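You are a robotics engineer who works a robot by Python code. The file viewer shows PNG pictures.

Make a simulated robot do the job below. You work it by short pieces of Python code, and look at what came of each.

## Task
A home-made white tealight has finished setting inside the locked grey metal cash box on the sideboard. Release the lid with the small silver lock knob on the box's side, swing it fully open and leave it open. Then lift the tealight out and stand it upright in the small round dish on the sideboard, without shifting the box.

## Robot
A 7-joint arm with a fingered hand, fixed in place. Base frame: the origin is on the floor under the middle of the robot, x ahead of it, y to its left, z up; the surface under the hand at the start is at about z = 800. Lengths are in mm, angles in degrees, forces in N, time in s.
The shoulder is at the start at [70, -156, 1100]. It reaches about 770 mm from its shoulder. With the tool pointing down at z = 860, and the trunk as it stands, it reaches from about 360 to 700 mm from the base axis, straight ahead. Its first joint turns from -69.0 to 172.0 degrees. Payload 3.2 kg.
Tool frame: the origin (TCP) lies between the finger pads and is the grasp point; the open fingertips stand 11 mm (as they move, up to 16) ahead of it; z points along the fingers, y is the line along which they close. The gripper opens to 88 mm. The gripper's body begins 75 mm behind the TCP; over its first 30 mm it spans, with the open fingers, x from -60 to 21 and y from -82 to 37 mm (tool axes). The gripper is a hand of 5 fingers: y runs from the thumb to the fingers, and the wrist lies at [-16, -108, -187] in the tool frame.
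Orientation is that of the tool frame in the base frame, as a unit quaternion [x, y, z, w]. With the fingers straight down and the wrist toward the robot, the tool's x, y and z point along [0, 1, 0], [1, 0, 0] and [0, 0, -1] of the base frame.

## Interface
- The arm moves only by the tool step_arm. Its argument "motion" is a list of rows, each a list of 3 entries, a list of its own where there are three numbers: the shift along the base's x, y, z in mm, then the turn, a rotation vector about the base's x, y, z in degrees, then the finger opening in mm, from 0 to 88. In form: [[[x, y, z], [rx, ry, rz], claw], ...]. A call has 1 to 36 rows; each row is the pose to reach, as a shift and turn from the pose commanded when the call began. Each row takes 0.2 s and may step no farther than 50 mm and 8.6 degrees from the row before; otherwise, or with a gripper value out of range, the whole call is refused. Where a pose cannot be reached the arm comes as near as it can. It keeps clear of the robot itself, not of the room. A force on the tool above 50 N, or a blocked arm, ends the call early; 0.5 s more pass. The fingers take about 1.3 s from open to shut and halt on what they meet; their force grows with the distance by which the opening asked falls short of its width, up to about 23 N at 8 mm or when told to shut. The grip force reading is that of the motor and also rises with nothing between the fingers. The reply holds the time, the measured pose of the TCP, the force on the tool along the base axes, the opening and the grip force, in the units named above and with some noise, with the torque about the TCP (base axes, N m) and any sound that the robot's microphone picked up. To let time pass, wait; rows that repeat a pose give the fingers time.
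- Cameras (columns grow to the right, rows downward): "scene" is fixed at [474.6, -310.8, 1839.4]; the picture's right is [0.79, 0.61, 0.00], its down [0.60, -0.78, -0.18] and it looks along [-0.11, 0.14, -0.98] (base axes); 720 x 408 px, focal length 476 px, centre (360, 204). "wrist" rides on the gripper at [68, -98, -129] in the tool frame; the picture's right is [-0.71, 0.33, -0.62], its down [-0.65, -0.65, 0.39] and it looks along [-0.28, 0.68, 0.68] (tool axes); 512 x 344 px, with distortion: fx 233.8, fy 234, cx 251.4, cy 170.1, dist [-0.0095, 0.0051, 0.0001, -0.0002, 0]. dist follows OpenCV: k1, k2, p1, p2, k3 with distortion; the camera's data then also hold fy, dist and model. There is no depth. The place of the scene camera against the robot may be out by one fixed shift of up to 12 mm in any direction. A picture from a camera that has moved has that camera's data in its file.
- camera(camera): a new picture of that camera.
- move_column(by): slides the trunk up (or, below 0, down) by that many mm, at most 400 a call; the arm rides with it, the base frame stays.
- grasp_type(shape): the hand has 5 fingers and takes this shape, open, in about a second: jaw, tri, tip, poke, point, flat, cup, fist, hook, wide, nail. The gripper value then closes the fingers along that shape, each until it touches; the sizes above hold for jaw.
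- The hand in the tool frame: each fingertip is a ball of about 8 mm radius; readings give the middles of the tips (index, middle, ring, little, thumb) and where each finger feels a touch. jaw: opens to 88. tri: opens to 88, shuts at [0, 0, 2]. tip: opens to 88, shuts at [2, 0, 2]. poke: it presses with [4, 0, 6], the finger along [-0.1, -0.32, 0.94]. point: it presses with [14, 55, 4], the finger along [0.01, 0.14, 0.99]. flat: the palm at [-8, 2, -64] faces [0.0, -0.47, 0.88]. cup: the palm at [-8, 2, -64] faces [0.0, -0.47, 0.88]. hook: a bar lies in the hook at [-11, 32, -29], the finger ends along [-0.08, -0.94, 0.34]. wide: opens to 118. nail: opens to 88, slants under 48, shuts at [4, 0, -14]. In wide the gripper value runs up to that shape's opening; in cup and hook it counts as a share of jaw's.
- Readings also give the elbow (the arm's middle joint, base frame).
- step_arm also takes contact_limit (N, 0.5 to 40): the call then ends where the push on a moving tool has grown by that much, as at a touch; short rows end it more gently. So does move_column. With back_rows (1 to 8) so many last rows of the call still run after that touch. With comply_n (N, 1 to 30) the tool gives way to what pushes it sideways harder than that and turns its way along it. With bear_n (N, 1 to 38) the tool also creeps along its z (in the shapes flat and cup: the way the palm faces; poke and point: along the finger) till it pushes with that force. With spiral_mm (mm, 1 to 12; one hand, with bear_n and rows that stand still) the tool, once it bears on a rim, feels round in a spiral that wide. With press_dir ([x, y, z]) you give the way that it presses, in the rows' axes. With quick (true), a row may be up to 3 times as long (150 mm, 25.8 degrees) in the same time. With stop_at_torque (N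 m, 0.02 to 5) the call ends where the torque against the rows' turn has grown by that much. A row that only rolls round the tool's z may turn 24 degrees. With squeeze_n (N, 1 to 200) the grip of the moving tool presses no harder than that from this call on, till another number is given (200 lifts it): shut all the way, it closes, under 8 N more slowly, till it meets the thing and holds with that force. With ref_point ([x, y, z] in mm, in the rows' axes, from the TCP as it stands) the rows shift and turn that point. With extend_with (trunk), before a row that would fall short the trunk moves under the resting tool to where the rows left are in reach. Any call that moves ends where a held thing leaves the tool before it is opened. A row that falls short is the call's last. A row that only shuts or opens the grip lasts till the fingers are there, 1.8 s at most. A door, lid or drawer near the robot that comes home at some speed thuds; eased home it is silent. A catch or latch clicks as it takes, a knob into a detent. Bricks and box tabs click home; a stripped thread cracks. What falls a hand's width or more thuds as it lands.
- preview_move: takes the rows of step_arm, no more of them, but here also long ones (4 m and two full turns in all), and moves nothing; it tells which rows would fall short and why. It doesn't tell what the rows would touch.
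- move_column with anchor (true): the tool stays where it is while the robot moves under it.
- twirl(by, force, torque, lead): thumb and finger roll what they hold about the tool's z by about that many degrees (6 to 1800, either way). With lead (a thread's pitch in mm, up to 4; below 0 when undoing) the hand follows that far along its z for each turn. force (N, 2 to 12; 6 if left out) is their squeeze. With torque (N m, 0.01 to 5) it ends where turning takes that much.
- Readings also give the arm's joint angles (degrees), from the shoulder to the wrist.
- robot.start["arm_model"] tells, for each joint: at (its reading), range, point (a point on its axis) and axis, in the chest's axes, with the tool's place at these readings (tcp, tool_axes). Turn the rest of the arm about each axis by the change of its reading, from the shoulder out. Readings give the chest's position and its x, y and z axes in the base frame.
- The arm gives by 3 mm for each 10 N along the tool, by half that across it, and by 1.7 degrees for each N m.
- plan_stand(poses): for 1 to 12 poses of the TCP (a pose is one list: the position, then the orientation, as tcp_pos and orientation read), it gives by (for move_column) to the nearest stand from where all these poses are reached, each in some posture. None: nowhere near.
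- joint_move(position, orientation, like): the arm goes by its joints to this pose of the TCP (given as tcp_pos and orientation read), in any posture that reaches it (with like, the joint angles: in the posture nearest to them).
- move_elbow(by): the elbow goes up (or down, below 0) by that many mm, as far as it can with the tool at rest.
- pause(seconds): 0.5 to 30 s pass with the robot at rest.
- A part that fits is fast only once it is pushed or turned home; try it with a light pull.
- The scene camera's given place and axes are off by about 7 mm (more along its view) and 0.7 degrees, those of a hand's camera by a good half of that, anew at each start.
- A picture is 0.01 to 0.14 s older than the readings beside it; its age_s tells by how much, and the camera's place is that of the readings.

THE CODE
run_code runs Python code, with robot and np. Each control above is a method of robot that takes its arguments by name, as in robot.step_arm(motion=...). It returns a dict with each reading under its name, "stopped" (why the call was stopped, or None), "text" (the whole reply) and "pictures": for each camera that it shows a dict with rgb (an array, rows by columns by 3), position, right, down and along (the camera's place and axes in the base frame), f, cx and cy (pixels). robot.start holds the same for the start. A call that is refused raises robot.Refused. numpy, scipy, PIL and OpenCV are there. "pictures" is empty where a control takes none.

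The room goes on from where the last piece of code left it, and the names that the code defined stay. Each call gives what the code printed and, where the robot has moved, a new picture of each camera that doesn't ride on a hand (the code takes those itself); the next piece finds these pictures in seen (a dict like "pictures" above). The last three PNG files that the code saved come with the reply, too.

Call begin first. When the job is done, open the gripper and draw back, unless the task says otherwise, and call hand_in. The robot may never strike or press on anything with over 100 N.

Request:
begin()

```text
The code runs in /workdir/runs/start0.
time_s: 0.0
tcp_pos: [539.8, -70.4, 1121.1]
orientation: [0.707, 0.707, 0.001, -0.001]
force: [0.0, -0.1, 0.2]
torque: [-0.03, -0.02, 0.02]
opening: 88.1
grasp_force: 0.1
shape: jaw
fingertips: [[8.3, 49.7, -0.8], [-10.2, 52.1, 2.8], [-27.7, 51.0, -0.7], [-45.1, 46.5, -19.6], [-0.4, -50.9, 1.5]]
joint angles: [139.2, 38.6, 65.6, 92.4, 99.3, 73.2, -129.6]
elbow: [217.5, -289.9, 1251.3]
trunk travel left (down, up): [-725.0, 115.0]
chest position: [-0.8, -0.9, 1099.6]
chest axes: [[1.0, -0.0004, -0.0008], [0.0004, 1.0, 0.0011], [0.0008, -0.0011, 1.0]]
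at 0 s; pictures: scene
```

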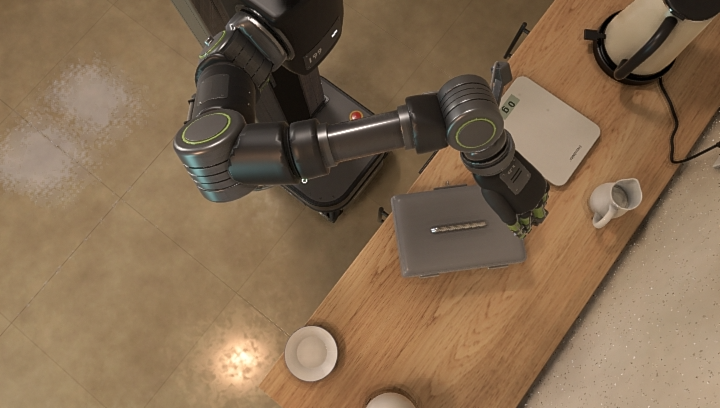

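```python
import numpy as np, cv2
from PIL import Image
print(robot.start.keys())
print(robot.start['arm_model'])
s=robot.start['pictures']['scene']
print({k:v for k,v in s.items() if k!='rgb'})
Image.fromarray(s['rgb']).resize((1440,816),Image.LANCZOS).save('scene.png')
w=robot.camera(camera='wrist')
print(w.keys())
p=w['pictures']['wrist']
print({k:v for k,v in p.items() if k!='rgb'})
Image.fromarray(p['rgb']).resize((1024,688),Image.LANCZOS).save('wrist.png')
```

```text
dict_keys(['stopped', 'text', 'time_s', 'tcp_pos', 'orientation', 'force', 'torque', 'opening', 'grasp_force', 'shape', 'fingertips', 'joint angles', 'elbow', 'trunk travel left (down, up)', 'chest position', 'chest axes', 'pictures', 'arm_model'])
{'at': [139.23, 38.56, 65.62, 92.36, 99.27, 73.16, -129.6], 'range': [[-66.0, 170.0], [-23.0, 147.0], [-147.0, 147.0], [2.0, 144.0], [-164.0, 164.0], [-115.0, 115.0], [-172.0, 172.0]], 'point': [[69.2, -88.9, 0.4], [69.2, -154.5, 0.5], [107.2, -201.0, 44.7], [215.2, -289.2, 152.4], [294.4, -234.5, 182.4], [430.4, -82.8, 210.2], [463.6, -82.8, 166.3]], 'axis': [[0.0, -1.0, 0.0011], [0.7578, -0.0007, -0.6525], [0.5103, -0.6226, 0.5933], [-0.5223, 0.3236, 0.7889], [0.6616, 0.7375, 0.1355], [-0.6151, 0.6371, -0.4644], [0.6021, -0.0006, -0.7984]], 'slides': [False, False, False, False, False, False, False], 'tcp': [538.3, -66.7, 23.5], 'tool_axes': [[0.0001, 1.0, -0.0007], [1.0, -0.0001, 0.0003], [0.0003, -0.0007, -1.0]]}
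{'position': array([ 474.6, -310.8, 1839.4]), 'right': array([0.7909, 0.6119, 0.    ]), 'down': array([ 0.6019, -0.7779, -0.1804]), 'along': array([-0.1104,  0.1427, -0.9836]), 'f': 475.8, 'cx': 360.0, 'cy': 204.0, 'age_s': 0.082}
dict_keys(['stopped', 'text', 'taken', 'pictures'])
{'position': array([ 442.8,   -1.9, 1250.4]), 'right': array([ 0.3314, -0.7081,  0.6236]), 'down': array([-0.6552, -0.6483, -0.388 ]), 'along': array([ 0.6789, -0.2799, -0.6787]), 'f': 233.8, 'cx': 251.4, 'cy': 170.1, 'fy': 234.0, 'dist': array([-0.0095,  0.0051,  0.0001, -0.0002,  0.    ]), 'model': 'radial', 'age_s': 0.047}
at 0 s; pictures: scene.png, wrist.png
```

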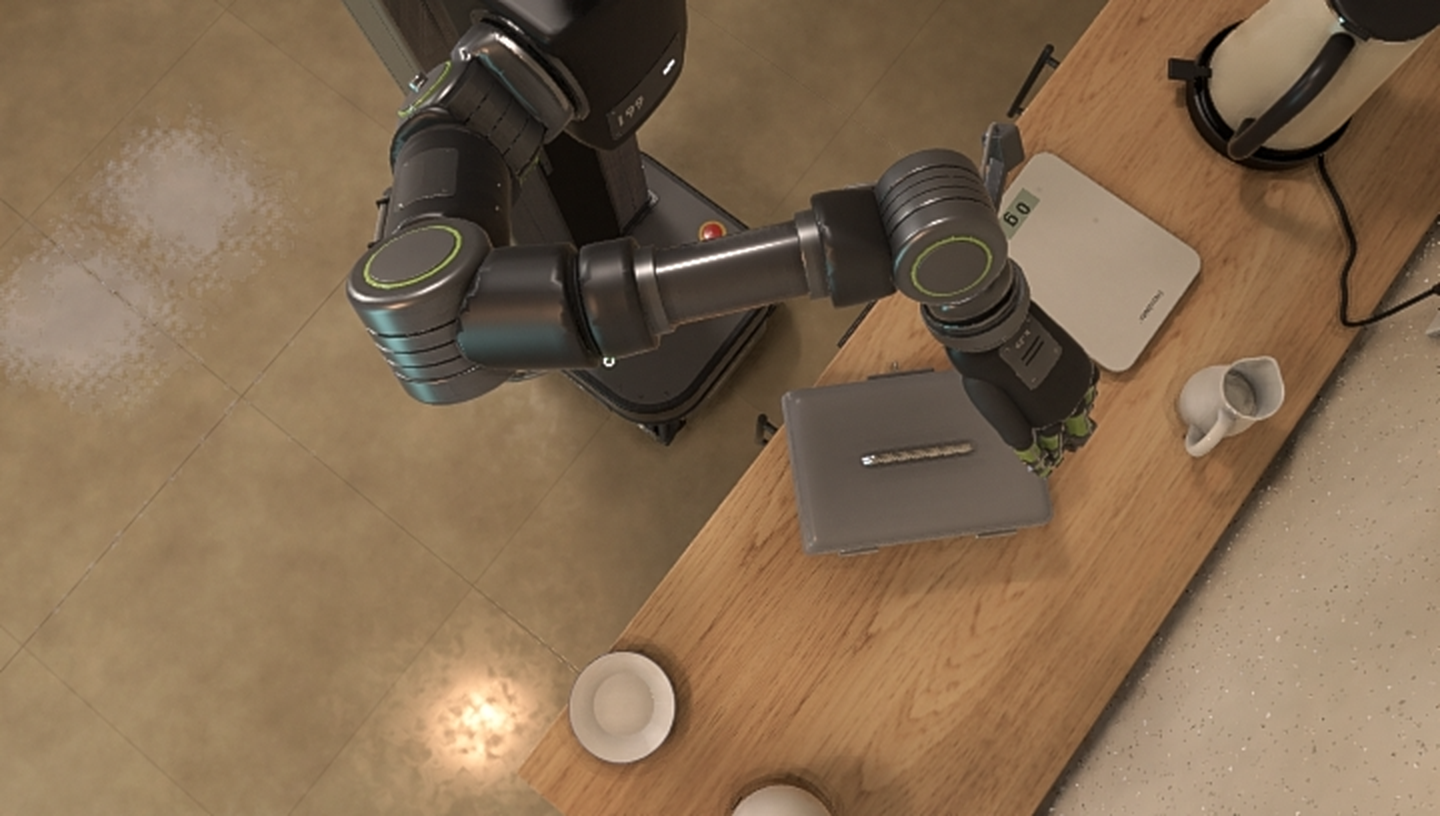

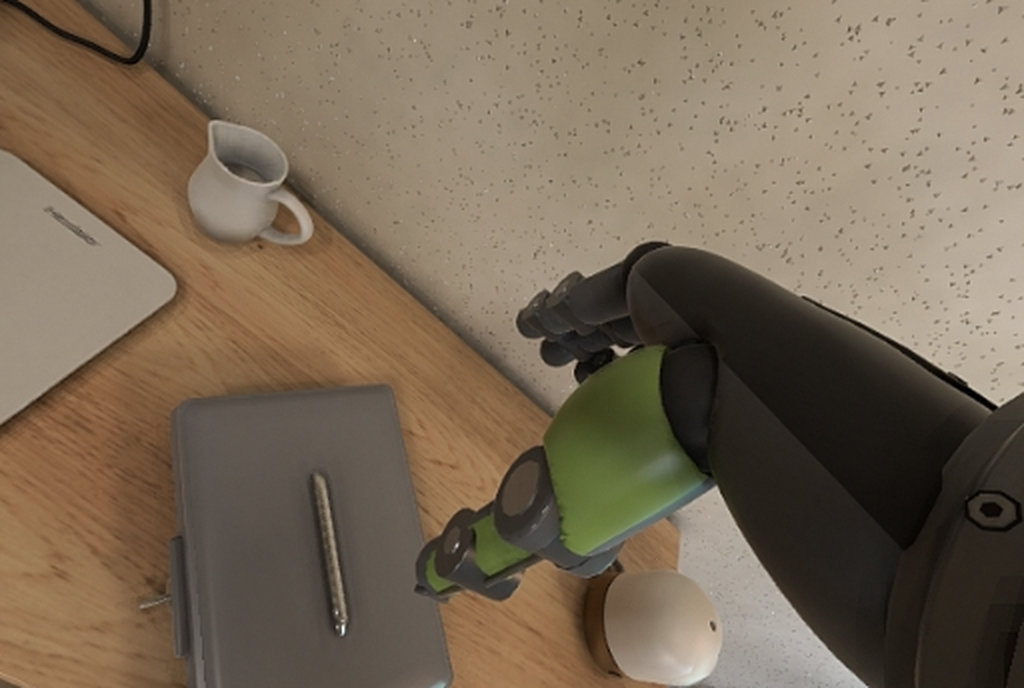

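```python
from scipy.spatial.transform import Rotation as Rot
import time
np.set_printoptions(precision=2,suppress=True,linewidth=160)
def ray(c,u,v):
    f=c['f']; fy=c.get('fy',f)
    x=(u-c['cx'])/f; y=(v-c['cy'])/fy
    if 'dist' in c:
        K=np.array([[f,0,c['cx']],[0,fy,c['cy']],[0,0,1]])
        x,y=cv2.undistortPoints(np.array([[[u,v]]],float),K,np.array(c['dist'],float))[0,0]
    d=np.array(c['right'])*x+np.array(c['down'])*y+np.array(c['along'])
    return np.array(c['position'],float),d/np.linalg.norm(d)
def onz(c,u,v,z):
    o,d=ray(c,u,v); return o+d*(z-o[2])/d[2]
def proj(c,P):
    q=np.array(P,float)-c['position']
    x,y,z=q@c['right'],q@c['down'],q@c['along']
    x/=z;y/=z
    if 'dist' in c:
        k1,k2,p1,p2,k3=c['dist']; r2=x*x+y*y; s=1+k1*r2+k2*r2*r2+k3*r2**3
        x,y=x*s+2*p1*x*y+p2*(r2+2*x*x), y*s+p1*(r2+2*y*y)+2*p2*x*y
    return np.array([c['cx']+c['f']*x,c['cy']+c.get('fy',c['f'])*y])
def tri(obs):
    A=np.zeros((3,3));b=np.zeros(3);rs=[]
    for c,u,v in obs:
        o,d=ray(c,u,v);M=np.eye(3)-np.outer(d,d);A+=M;b+=M@o;rs.append((o,M))
    P=np.linalg.solve(A,b)
    return P,[round(float(np.linalg.norm(M@(P-o))),1) for o,M in rs]
def crop(c,u0,v0,u1,v1,k,name,grid=True):
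    im=Image.fromarray(c['rgb']).crop((u0,v0,u1,v1)).resize(((u1-u0)*k,(v1-v0)*k),Image.BICUBIC)
    a=np.array(im)
    if grid:
        st=10 if (u1-u0)<=160 else 20
        for u in range((u0//st+1)*st,u1,st):
            x=int((u-u0+.5)*k); cv2.line(a,(x,0),(x,8),(255,255,0),1); cv2.putText(a,str(u),(x-12,20),0,0.38,(255,255,0),1)
        for v in range((v0//st+1)*st,v1,st):
            y=int((v-v0+.5)*k); cv2.line(a,(0,y),(8,y),(255,255,0),1); cv2.putText(a,str(v),(10,y+4),0,0.38,(255,255,0),1)
    Image.fromarray(a).save(name)
S0=s; W0=p
crop(S0,380,165,540,290,7,'a.png')
crop(W0,55,180,245,344,6,'b.png')
for n,(u,v) in dict(FL=(391,196),BL=(403,277),BR=(526,261),knob=(447,183),h0=(432,230),h1=(485,224)).items():
    print(n,onz(S0,u,v,890))
print('dish',onz(S0,311,353,820),'edge',onz(S0,260,388,800),onz(S0,555,0,800),onz(S0,520,408,800),onz(S0,720,115,800))
print(tri([(S0,526,261),(W0,196,192)]))
print(tri([(S0,432,230),(W0,171,315)]))
print(tri([(S0,485,224),(W0,158,238)]))
print(tri([(S0,447,183),(W0,71,303)]))
```

```text
FL [ 407.8  -121.37  890.  ]
BL [ 524.75 -236.96  890.  ]
BR [699.05 -62.41 890.  ]
knob [482.04 -29.65 890.  ]
h0 [ 514.9  -126.56  890.  ]
h1 [592.11 -51.46 890.  ]
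dish [ 471.31 -471.46  820.  ] edge [ 431.32 -593.73  800.  ] [423.76 523.02 800.  ] [ 879.83 -296.16  800.  ] [885.42 511.2  800.  ]
(array([690.6 , -68.92, 875.68]), [14.8, 14.8])
(array([ 502.23, -132.31,  908.61]), [12.0, 12.0])
(array([578.45, -59.63, 894.09]), [14.5, 14.5])
(array([468.97, -27.98, 880.68]), [13.2, 13.2])
at 0 s; pictures: a.png, b.png
```

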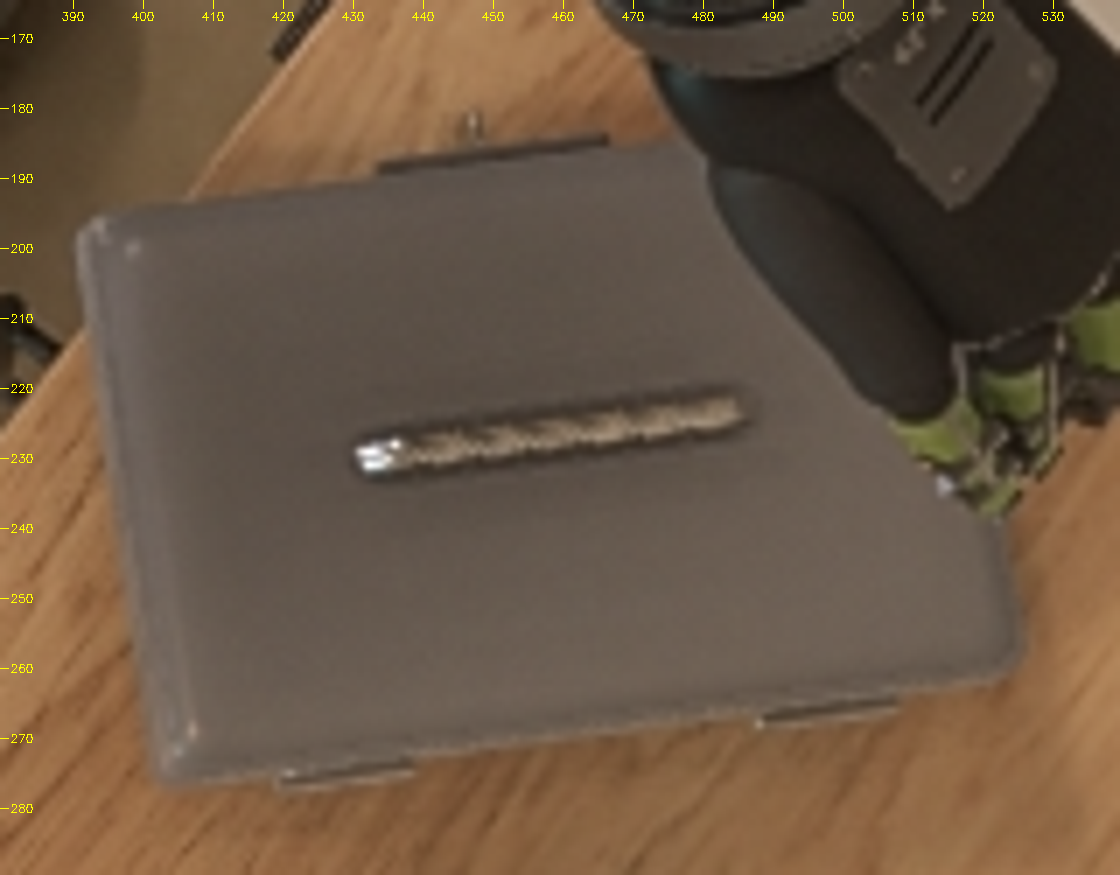

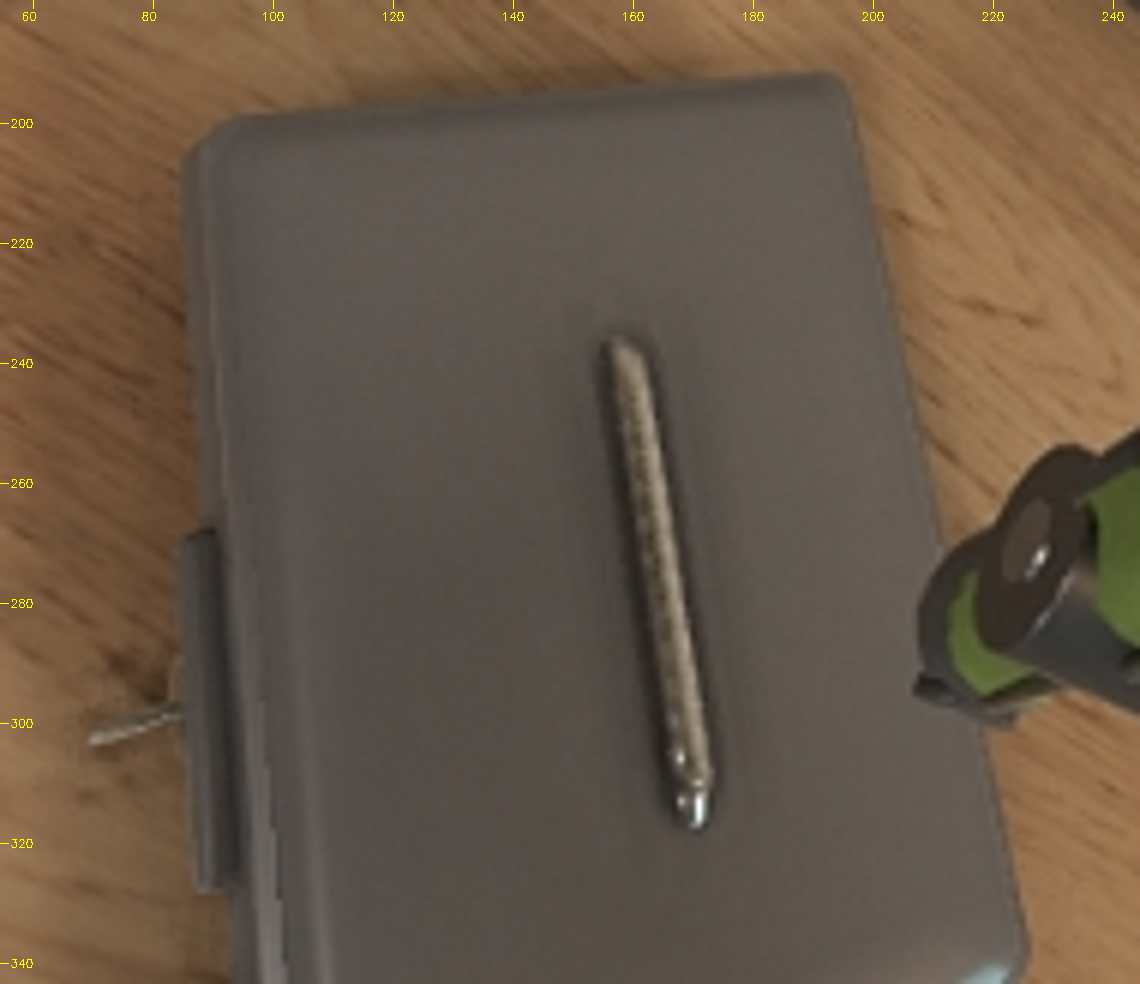

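```python
last=robot.start
cmdP=np.array(last['tcp_pos'],float); cmdR=Rot.from_quat(last['orientation']); cmdG=88
R0=Rot.from_matrix(np.array([[0,1,0],[1,0,0],[0,0,-1]]).T)
cmdR=R0
def show(r):
    print('t',r['time_s'],'pos',r['tcp_pos'],'q',r['orientation'],'F',r['force'],'T',r['torque'],'open',r['opening'],'gf',r['grasp_force'],'stop',r['stopped'])
    print('  J',r['joint angles'],'elbow',r['elbow'],'chest',r['chest position'])
    ex=[l for l in r['text'].split('\n') if not any(l.startswith(k) for k in ['time_s','tcp_pos','orientation','force:','torque:','opening','grasp_force','shape','fingertips','joint angles','elbow','trunk travel','chest'])]
    if ex: print('  ',' | '.join(ex))
def sync(r):
    global cmdP,cmdR,last
    last=r; cmdP=np.array(r['tcp_pos'],float); cmdR=Rot.from_quat(r['orientation'])
def rows_to(P,R,g,step=30,ang=6,P0=None,Rs=None):
    P0=cmdP if P0 is None else P0; Rs=cmdR if Rs is None else Rs
    d=np.array(P,float)-P0; rv=(R*Rs.inv()).as_rotvec(degrees=True)
    n=max(1,int(np.ceil(max(np.linalg.norm(d)/step,np.linalg.norm(rv)/ang))))
    return [[list(map(float,d*i/n)),list(map(float,rv*i/n)),float(g)] for i in range(1,n+1)]
def go(P=None,R=None,g=None,step=30,ang=6,hold=0,quiet=False,**kw):
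    global cmdP,cmdR,cmdG,last
    P=cmdP.copy() if P is None else np.array(P,float); R=cmdR if R is None else R; g=cmdG if g is None else g
    rows=rows_to(P,R,g,step,ang); rows+= [rows[-1]]*hold
    assert len(rows)<=36,len(rows)
    r=robot.step_arm(motion=rows,**kw); last=r; cmdG=g
    err=np.linalg.norm(np.array(r['tcp_pos'])-P); ea=np.degrees((Rot.from_quat(r['orientation'])*R.inv()).magnitude())
    if r['stopped'] or err>6 or ea>4 or 'comply_n' in kw or 'bear_n' in kw: sync(r)
    else: cmdP=P; cmdR=R
    if not quiet or r['stopped']: show(r); print('  err',round(err,1),round(ea,1))
    return r
def prev(P,R,g=None):
    r=robot.preview_move(motion=rows_to(P,R,cmdG if g is None else g,45,8)); print(r['text']); return r
Rt=Rot.from_quat(robot.start['orientation']).as_matrix()
camT=Rt.T@(W0['position']-np.array(robot.start['tcp_pos'])); camR={k:Rt.T@W0[k] for k in ['right','down','along']}
print(camT,camR)
def camat(P,R):
    M=R.as_matrix(); c={k:v for k,v in W0.items() if k!='rgb'}; c['position']=np.array(P)+M@camT
    for k in camR: c[k]=M@camR[k]
    return c
def wpic(name='w.png',k=2):
    c=robot.camera(camera='wrist')['pictures']['wrist']
    if name: Image.fromarray(c['rgb']).resize((512*k,344*k),Image.BICUBIC).save(name)
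    return c
def Rz(a): return Rot.from_euler('z',a,degrees=True)
K=np.array([475,-25,850])
for P,a in [((400,0,1000),-30),((380,-20,950),-45),((400,20,950),-60),((360,-20,930),-45)]:
    c=camat(P,Rz(a)*R0); print(P,a,c['position'],proj(c,K)); prev(P,Rz(a)*R0)
```

```text
[  68.87  -97.   -129.11] {'right': array([-0.71,  0.33, -0.63]), 'down': array([-0.65, -0.66,  0.39]), 'along': array([-0.28,  0.68,  0.68])}
(400, 0, 1000) -30 [ 350.43  108.14 1129.11] [193.92 190.34]
every row is in reach
fingertips at the last pose, as now bent (base frame): [[447.0, -15.0, 1002.0], [439.0, -32.0, 998.0], [429.0, -47.0, 1002.0], [418.0, -60.0, 1021.0], [354.0, 28.0, 999.0]]
(380, -20, 950) -45 [ 360.11   97.28 1079.11] [178.84 154.54]
every row is in reach
fingertips at the last pose, as now bent (base frame): [[421.0, -47.0, 952.0], [409.0, -61.0, 948.0], [396.0, -73.0, 952.0], [381.0, -83.0, 971.0], [343.0, 19.0, 949.0]]
(400, 20, 950) -60 [ 411.14  138.44 1079.11] [195.43 163.4 ]
every row is in reach
fingertips at the last pose, as now bent (base frame): [[432.0, -16.0, 952.0], [417.0, -28.0, 948.0], [401.0, -36.0, 952.0], [384.0, -41.0, 971.0], [373.0, 67.0, 949.0]]
(360, -20, 930) -45 [ 340.11   97.28 1059.11] [183.06 130.78]
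every row is in reach
fingertips at the last pose, as now bent (base frame): [[401.0, -47.0, 932.0], [389.0, -61.0, 928.0], [376.0, -73.0, 932.0], [361.0, -83.0, 951.0], [323.0, 19.0, 929.0]]
at 0 s; pictures: scene
```

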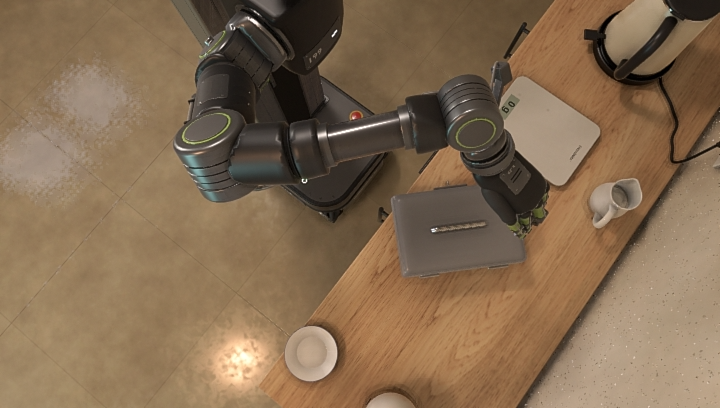

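```python
r=go((380,-20,960),Rz(-45)*R0,hold=2)
W1=wpic('w.png')
crop(W1,120,100,240,200,9,'a.png')
```

```text
t 2.5 pos [378.4, -18.1, 961.7] q [0.924, 0.383, 0.0, 0.002] F [-0.3, 0.5, -0.1] T [0.0, 0.01, 0.01] open 88.1 gf 0.1 stop None
  J [141.4, 20.4, 60.6, 125.8, 100.4, 86.2, -44.6] elbow [232.2, -217.7, 1279.6] chest [-1.1, -0.4, 1099.6]
   mean force: [-0.28, 0.15, -0.27] | joints allow a turn about the tool's z of: [250.0, -100.0]
  err 3.0 0.2
at 2 s; pictures: scene, w.png, a.png
```

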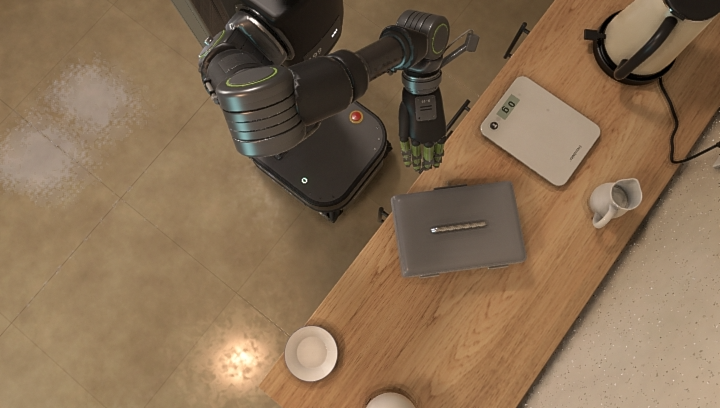

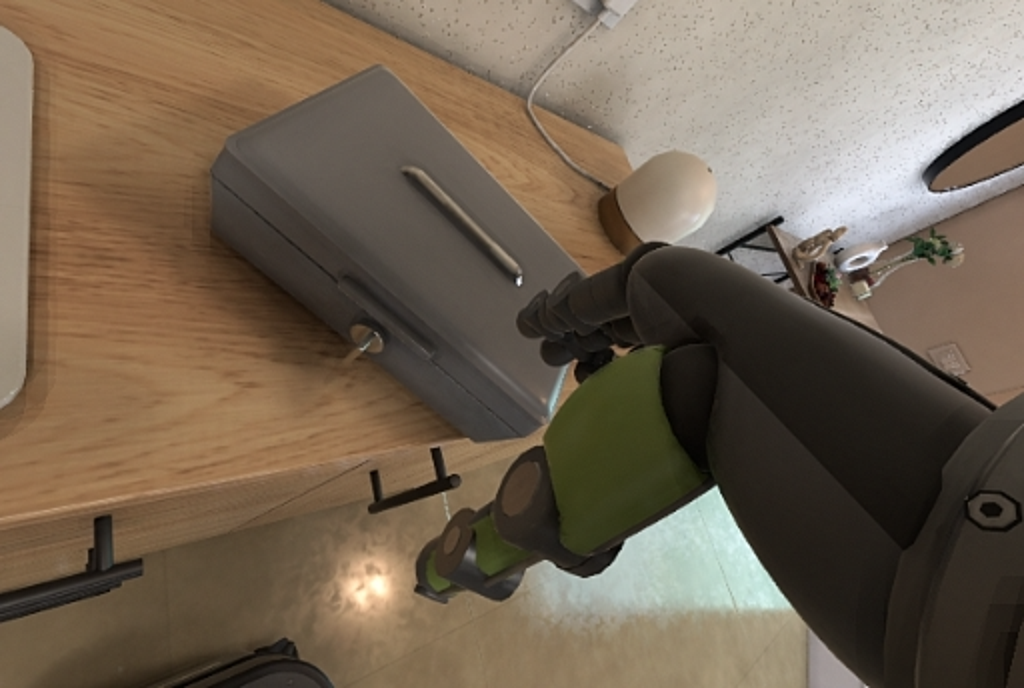

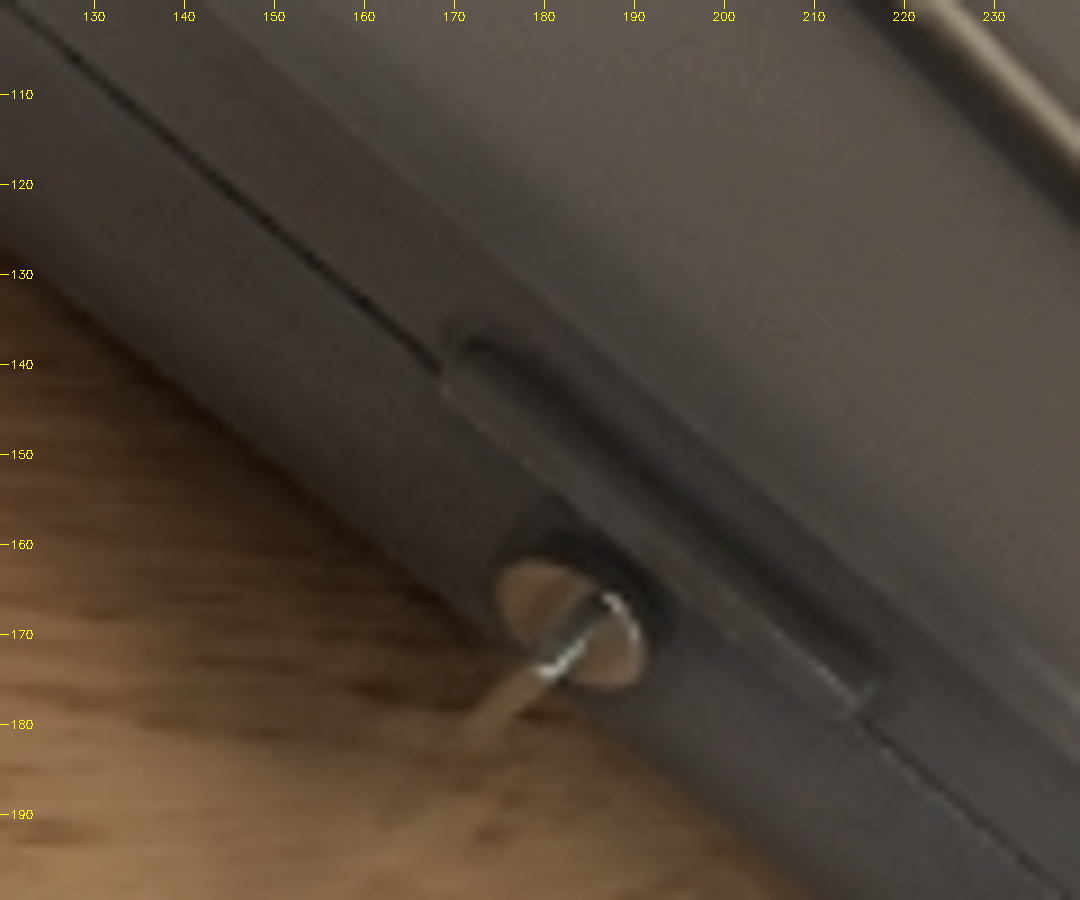

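```python
K=np.array([470,-25,840])
for P,a in [((400,20,900),-80),((440,20,900),-90),((340,-60,900),-10),((400,0,890),-45)]:
    c=camat(P,Rz(a)*R0); print(P,a,c['position'],proj(c,K)); prev(P,Rz(a)*R0)
```

```text
(400, 20, 900) -80 [ 450.98  127.48 1029.11] [189.66 147.67]
every row is in reach
fingertips at the last pose, as now bent (base frame): [[417.0, -25.0, 902.0], [398.0, -30.0, 898.0], [381.0, -33.0, 902.0], [363.0, -32.0, 921.0], [390.0, 74.0, 899.0]]
(440, 20, 900) -90 [ 508.87  117.   1029.11] [207.94 175.29]
every row is in reach
fingertips at the last pose, as now bent (base frame): [[448.0, -28.0, 902.0], [429.0, -30.0, 898.0], [411.0, -29.0, 902.0], [394.0, -25.0, 921.0], [439.0, 74.0, 899.0]]
(340, -60, 900) -10 [ 256.43   24.66 1029.11] [220.21 117.72]
would fall short: row 4, 5 (row 4: joint 4 at its end (1 is at the shoulder); short by 16.0 mm and 7.0 degrees; the last pose is in reach with the trunk moved by -150.0 mm; with extend_with the robot looks for a place from which the rows are in reach)
fingertips at the last pose, as now bent (base frame): [[390.0, -57.0, 902.0], [389.0, -76.0, 898.0], [385.0, -94.0, 902.0], [378.0, -110.0, 921.0], [288.0, -49.0, 899.0]]
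(400, 0, 890) -45 [ 380.11  117.28 1019.11] [221.16 156.31]
every row is in reach
fingertips at the last pose, as now bent (base frame): [[441.0, -27.0, 892.0], [429.0, -41.0, 888.0], [416.0, -53.0, 892.0], [401.0, -63.0, 911.0], [363.0, 39.0, 889.0]]
at 2 s; pictures: scene
```

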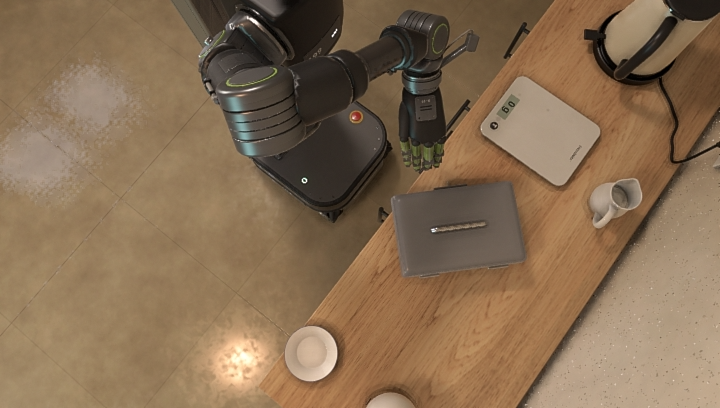

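```python
r=robot.move_column(by=-100,anchor=True); show(r); 
r=go((380,0,900),Rz(-60)*R0,hold=2)
W2=wpic('w2.png')
r=go((440,40,890),Rz(-90)*R0,hold=2)
W3=wpic('w3.png')
u,v=proj(W3,K).astype(int); crop(W3,u-50,v-45,u+50,v+45,10,'a.png')
```

```text
t 4.6 pos [378.1, -18.0, 961.9] q [0.924, 0.383, 0.0, 0.001] F [-0.4, 0.7, -0.2] T [0.05, -0.01, 0.03] open 88.1 gf 0.1 stop None
  J [148.9, 25.2, 68.4, 118.3, 109.3, 96.5, -57.1] elbow [200.9, -236.2, 1201.6] chest [-0.4, -0.6, 1001.7]
t 6.0 pos [382.0, 1.8, 903.9] q [0.965, 0.261, -0.001, 0.001] F [-0.1, 0.3, -0.5] T [-0.04, 0.02, 0.0] open 88.1 gf 0.1 stop None
  J [142.4, 13.1, 64.1, 112.8, 112.6, 95.1, -39.0] elbow [229.4, -186.8, 1191.4] chest [-0.3, -0.4, 1001.6]
   mean force: [0.36, -0.11, -0.37] | joints allow a turn about the tool's z of: [240.0, -120.0]
  err 4.7 0.3
t 7.5 pos [438.9, 42.1, 890.3] q [1.0, -0.001, 0.002, 0.0] F [-0.2, 0.5, 0.4] T [0.03, -0.02, 0.02] open 88.1 gf 0.1 stop None
  J [129.4, -6.9, 58.1, 74.8, 122.7, 106.0, -27.6] elbow [268.2, -102.0, 1146.3] chest [-0.2, -0.3, 1001.6]
   mean force: [0.85, 0.31, 0.32] | joints allow a turn about the tool's z of: [40.0, -140.0]
  err 2.4 0.3
at 7 s; pictures: scene, w2.png, w3.png, a.png
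```

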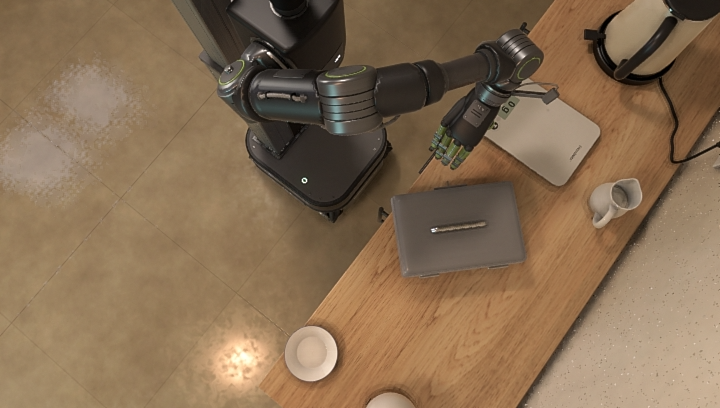

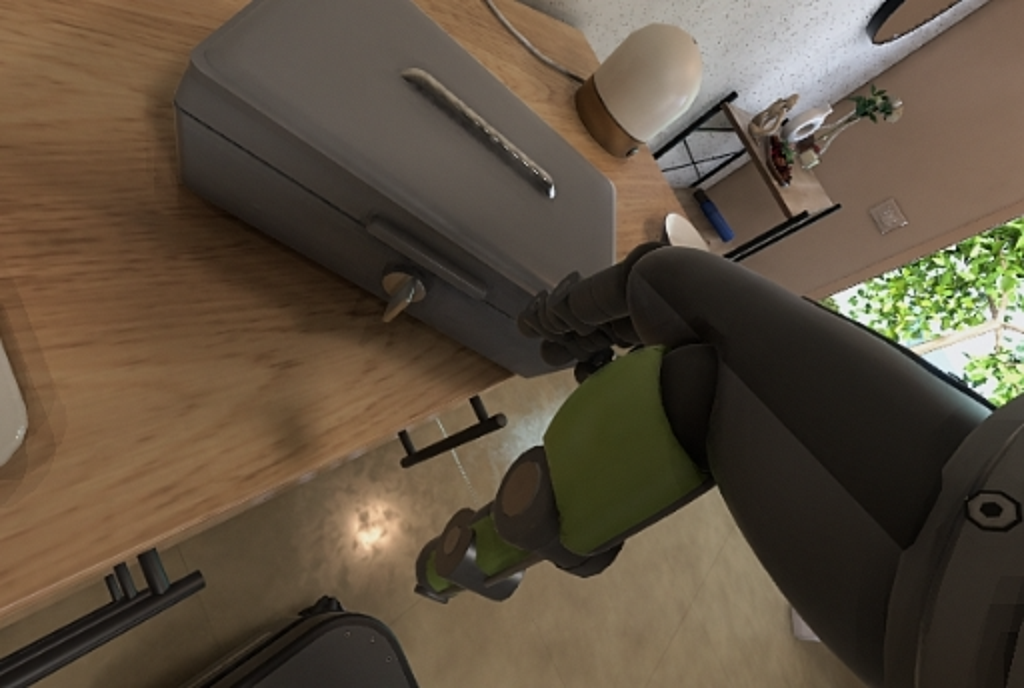

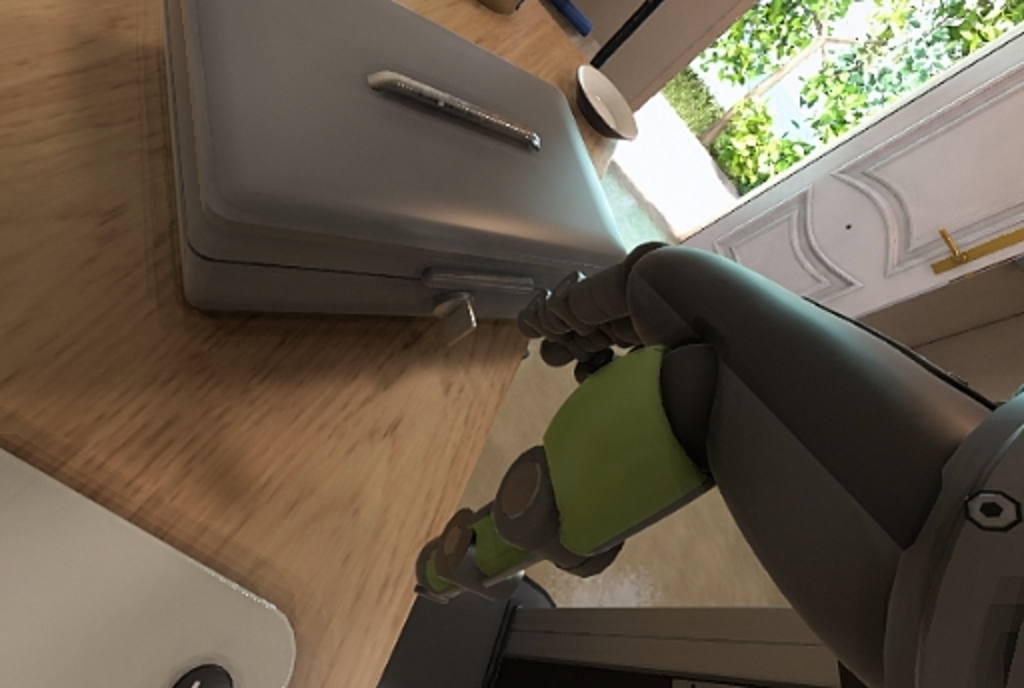

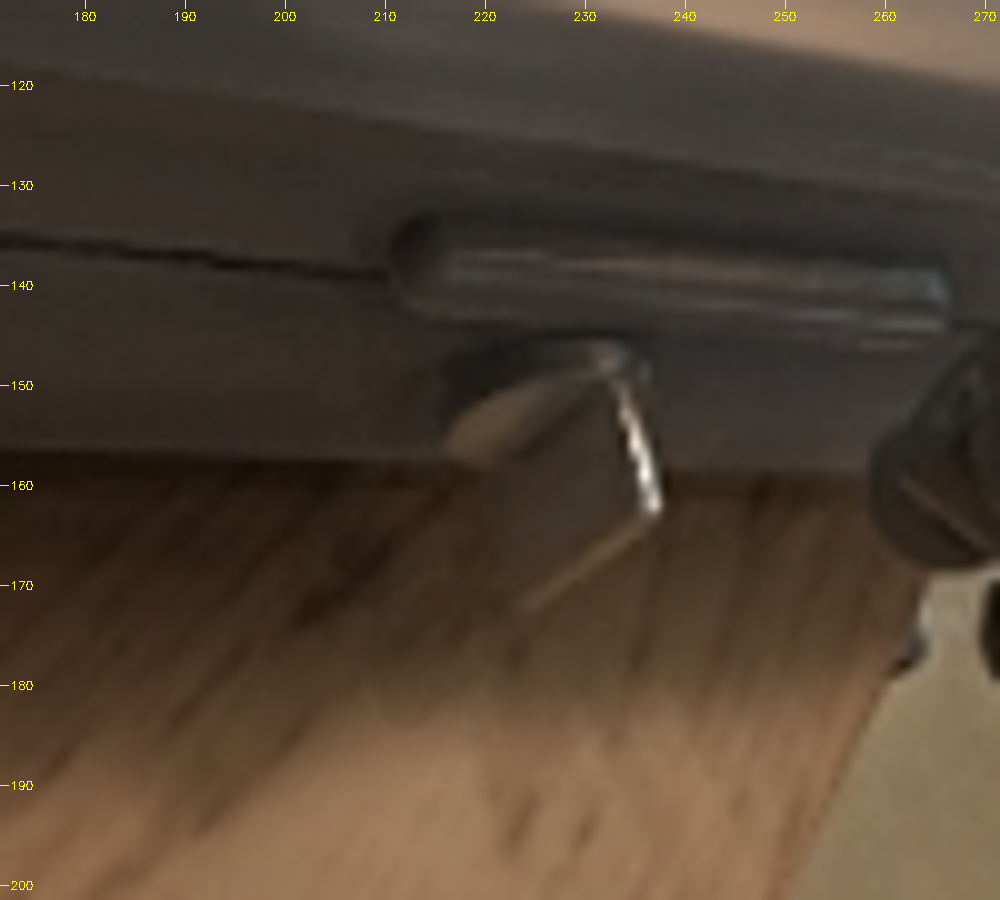

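```python
crop(W2,165,95,265,185,10,'a.png')
crop(W2,70,0,320,200,4,'b.png')
crop(W3,70,0,330,200,4,'c.png')
```

```text
at 7 s; pictures: a.png, b.png, c.png
```

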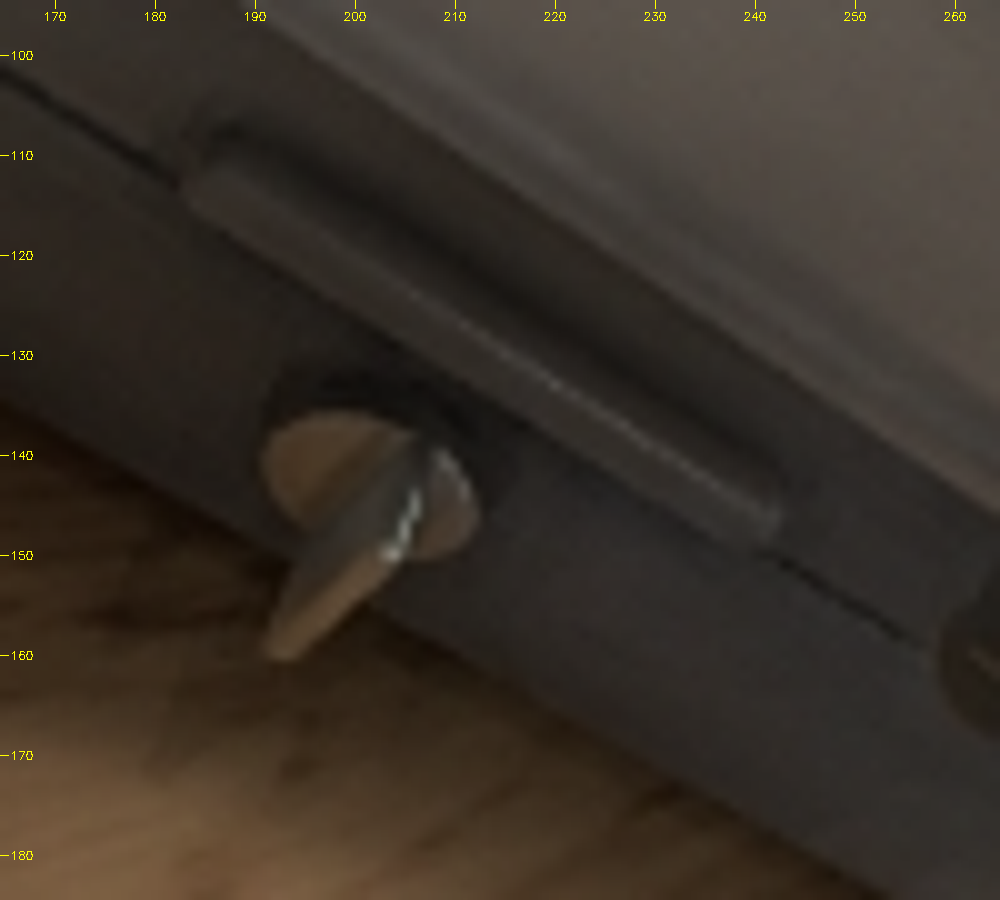

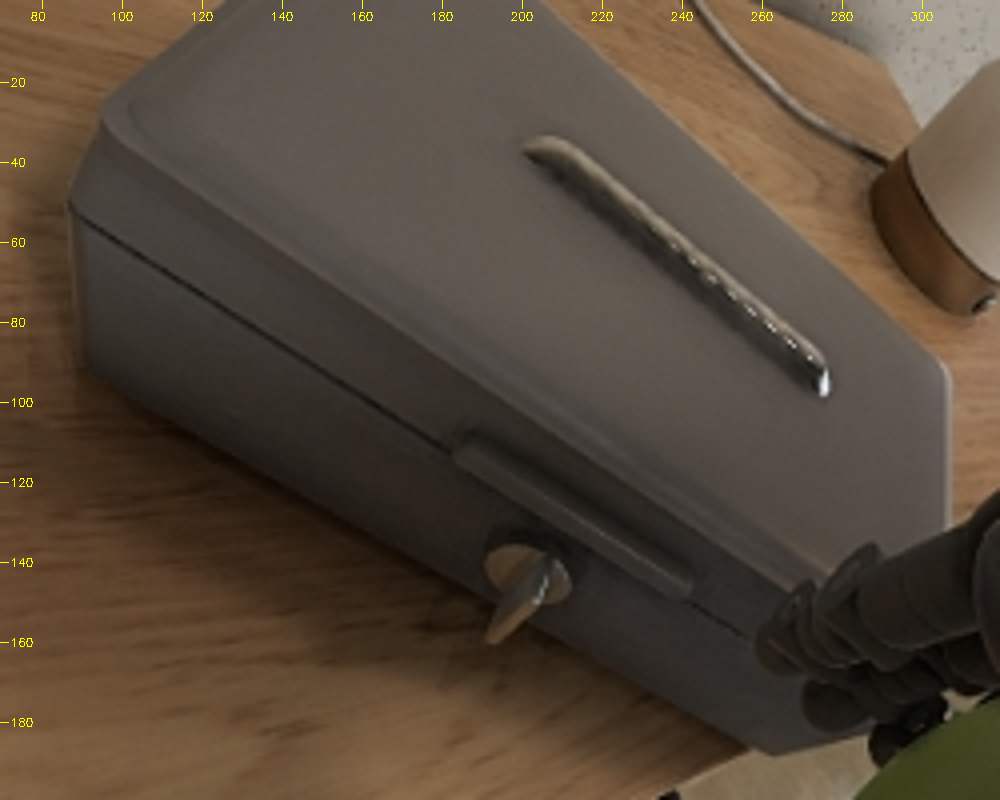

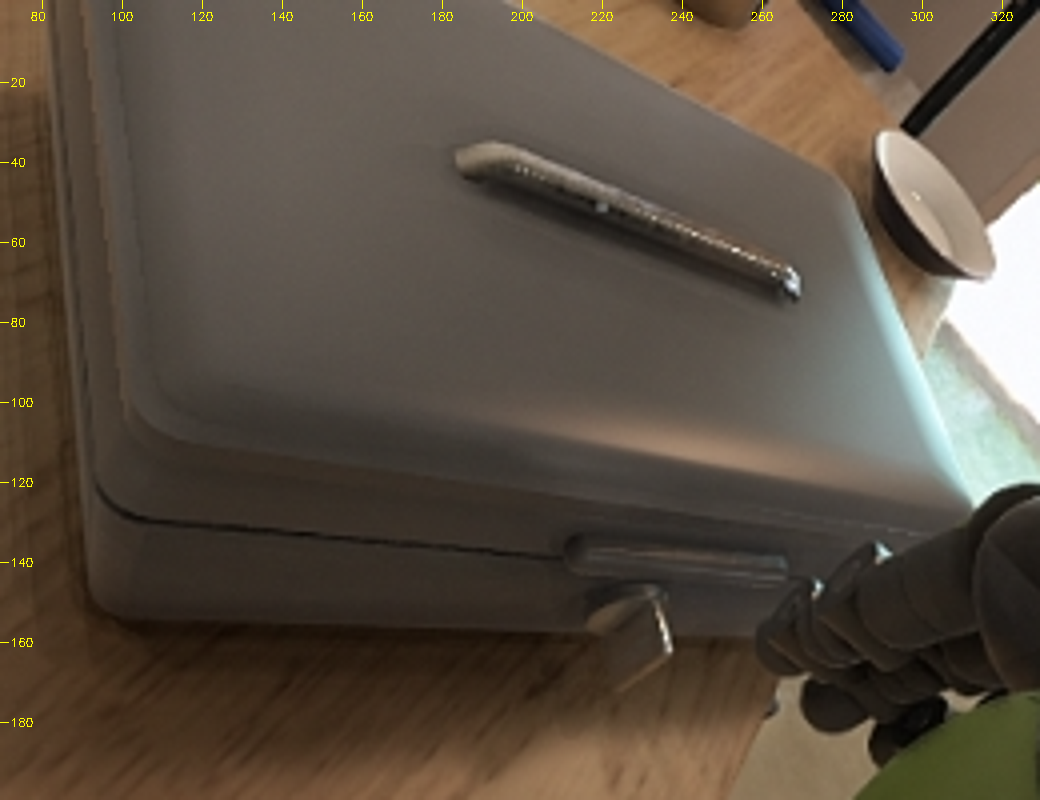

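```python
pts={'fin_top_out':[(W1,180.3,174),(W2,203.8,150),(W3,237,162.5)],
'fin_bot_out':[(W1,171.8,181.5),(W2,192.3,160),(W3,223.8,172.3)],
'fin_top_in':[(W1,186.8,166),(W2,207.3,139.5),(W3,233,148.5)],
'lipR':[(W1,168.8,142),(W2,183.3,113.8),(W3,213,141.5)],
'lipL':[(W1,214.3,178.5),(W2,240.5,149),(W3,265.5,144)],
'hR':[(W0,157.5,236),(W1,202,84.5),(W2,201,37),(W3,184,39.5)],
'hL':[(W0,170.5,316.5),(W1,259.5,142),(W2,275.5,97.5),(W3,268,74)]}
U=np.array([1,1,0])/2**.5; N=np.array([-1,1,0])/2**.5
for k,o in pts.items():
    P,e=tri(o); print(k,P,e,'u,n',P@U,P@N)
# seam line
from scipy.optimize import least_squares
def line_fit(obs,x0):
    def f(x):
        a,n,z=x; Nn=np.array([-np.sin(np.radians(a)),np.cos(np.radians(a)),0])
        return [(onz(c,u,v,z)-np.array([490,-40,0]))@Nn-n for c,u,v in obs]
    s=least_squares(f,x0); return s.x,s.fun
print('seam',line_fit([(W1,121,100),(W1,168,140.3),(W1,238,199),(W2,90,52.7),(W2,182,112),(W2,255,158.3),(W3,106,129.3),(W3,209,139),(W0,86.5,215)][:-1],[45,0,860]))
print('bottom',line_fit([(W1,120,126),(W1,205,198),(W2,165,134),(W2,252,184),(W2,100,97),(W3,110,154.3),(W3,255,158.7)],[45,0,800]))
```

```text
fin_top_out [456.29 -27.66 847.42] [0.5, 0.9, 0.6] u,n 303.08357254085837 -342.2018867752193
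fin_bot_out [456.35 -27.21 822.42] [0.6, 1.2, 1.0] u,n 303.4500478191002 -341.92913652665334
fin_top_in [467.57 -39.39 846.2 ] [0.7, 0.6, 0.2] u,n 302.7669764502987 -358.47260889382613
lipR [490.86 -13.55 861.23] [0.8, 1.0, 0.6] u,n 337.5075601793355 -356.66759789770055
lipL [443.39 -62.48 863.01] [0.5, 0.8, 0.4] u,n 269.3404669143546 -357.706123202925
hR [570.86 -64.74 882.15] [0.3, 0.5, 0.9, 0.2] u,n 357.8817444828077 -449.43633188749936
hL [ 491.71 -143.47  882.36] [1.0, 1.2, 1.9, 1.5] u,n 246.24361434104307 -449.1454641422988
seam (array([ 45.05,  18.95, 864.52]), array([ 0.56,  0.82, -0.26, -0.57,  0.16, -0.04, -0.21, -0.45]))
bottom (array([ 44.76,  11.36, 811.81]), array([ 0.06,  2.8 , -0.59, -0.61, -0.19,  0.16, -1.63]))
at 7 s; pictures: none, as the robot has not moved
```

```python
r=go((400,20,960),Rz(-60)*R0,hold=1)
ims=[]
for sh in ['tri','tip']:
    r=robot.grasp_type(shape=sh); print(sh,r['fingertips'])
    for g in [30,4]:
        r=go(g=g,hold=2,quiet=True); print(g,r['opening'],r['fingertips'])
        c=wpic(None); ims.append(c['rgb'][80:344,170:434])
    r=go(g=88,quiet=True)
Image.fromarray(np.vstack([np.hstack(ims[:2]),np.hstack(ims[2:])])).resize((1056,1056),Image.BICUBIC).save('a.png')
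Zv=np.array([0,0,1.])
def B(u,n,z): return u*U+n*N+z*Zv
def toB(P): P=np.array(P); return np.array([P@U,P@N,P[2]])
Rup=Rot.from_matrix(np.array([Zv,-U,-N]).T)
def Rk(th,phi,psi):
    # th: clockwise turn about the knob axis; phi: tilt about tool y (+ = z dips when x is up); psi: tilt about tool x (+ = z toward +y)
    return Rot.from_rotvec(-N*th,degrees=True)*Rup*Rot.from_euler('y',-phi,degrees=True)*Rot.from_euler('x',-psi,degrees=True)
KP=B(303.1,-347,835); print(KP)
for nm,L in {'xup':[(-10,25,0),(0,25,0),(45,25,10),(90,25,15)],'xdown':[(190,-20,0),(180,-20,0),(135,-20,10),(90,-20,15)]}.items():
    print(nm,[ (Rk(*a).as_matrix()[:,2].round(2), (KP+Rk(*a).apply([-16,-108,-187])).round()) for a in L])
    print(robot.plan_stand(poses=[list(map(float,KP))+list(map(float,Rk(*a).as_quat())) for a in L])['text'])
```

```text
t 9.1 pos [398.7, 22.9, 962.9] q [0.966, 0.26, 0.002, -0.001] F [-0.2, 0.0, 0.3] T [0.01, 0.0, 0.03] open 88.1 gf 0.0 stop None
  J [147.3, 8.9, 65.6, 100.3, 117.7, 100.0, -48.4] elbow [212.2, -170.0, 1203.5] chest [0.6, -1.5, 1000.1]
   joints allow a turn about the tool's z of: [70.0, -120.0]
  err 4.3 0.3
tri [[10.1, 49.9, -1.2], [-10.2, 52.1, 2.8], [-28.6, -4.1, -41.7], [-41.9, -8.0, -47.2], [-0.2, -53.3, 2.7]]
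30 30.7 [[9.8, 22.8, 2.4], [-10.1, 21.6, 2.5], [-28.5, -5.0, -47.3], [-41.8, -6.8, -53.6], [0.5, -23.1, 3.1]]
4 3.2 [[10.3, 9.7, 0.8], [-10.4, 8.9, 4.4], [-28.5, -5.0, -47.3], [-41.8, -6.8, -53.6], [-0.5, -11.7, 2.9]]
tip [[0.5, 48.0, -0.7], [-10.0, 0.7, -37.1], [-28.5, -5.0, -47.3], [-41.8, -6.8, -53.6], [0.1, -52.3, 2.4]]
30 32.8 [[2.1, 21.6, 1.8], [-10.0, 0.2, -40.6], [-28.5, -5.0, -47.3], [-41.8, -6.8, -53.6], [0.0, -23.0, 1.7]]
4 0.2 [[3.2, 8.1, 1.2], [-10.0, 0.2, -40.6], [-28.5, -5.0, -47.3], [-41.8, -6.8, -53.6], [0.1, -10.3, 1.6]]
[459.69 -31.04 835.  ]
xup [(array([ 0.59, -0.69, -0.42]), array([418., 177., 880.])), (array([ 0.64, -0.64, -0.42]), array([411., 170., 900.])), (array([ 0.75, -0.51, -0.42]), array([391., 121., 972.])), (array([ 0.91, -0.33, -0.26]), array([322.,  36., 988.]))]
by: None
xdown [(array([ 0.71, -0.62, -0.34]), array([254.,   4., 894.])), (array([ 0.66, -0.66, -0.34]), array([263.,  13., 914.])), (array([ 0.57, -0.74, -0.36]), array([320.,  41., 984.])), (array([ 0.41, -0.88, -0.26]), array([410., 114., 988.]))]
by: -100.0
at 23 s; pictures: scene, a.png
```

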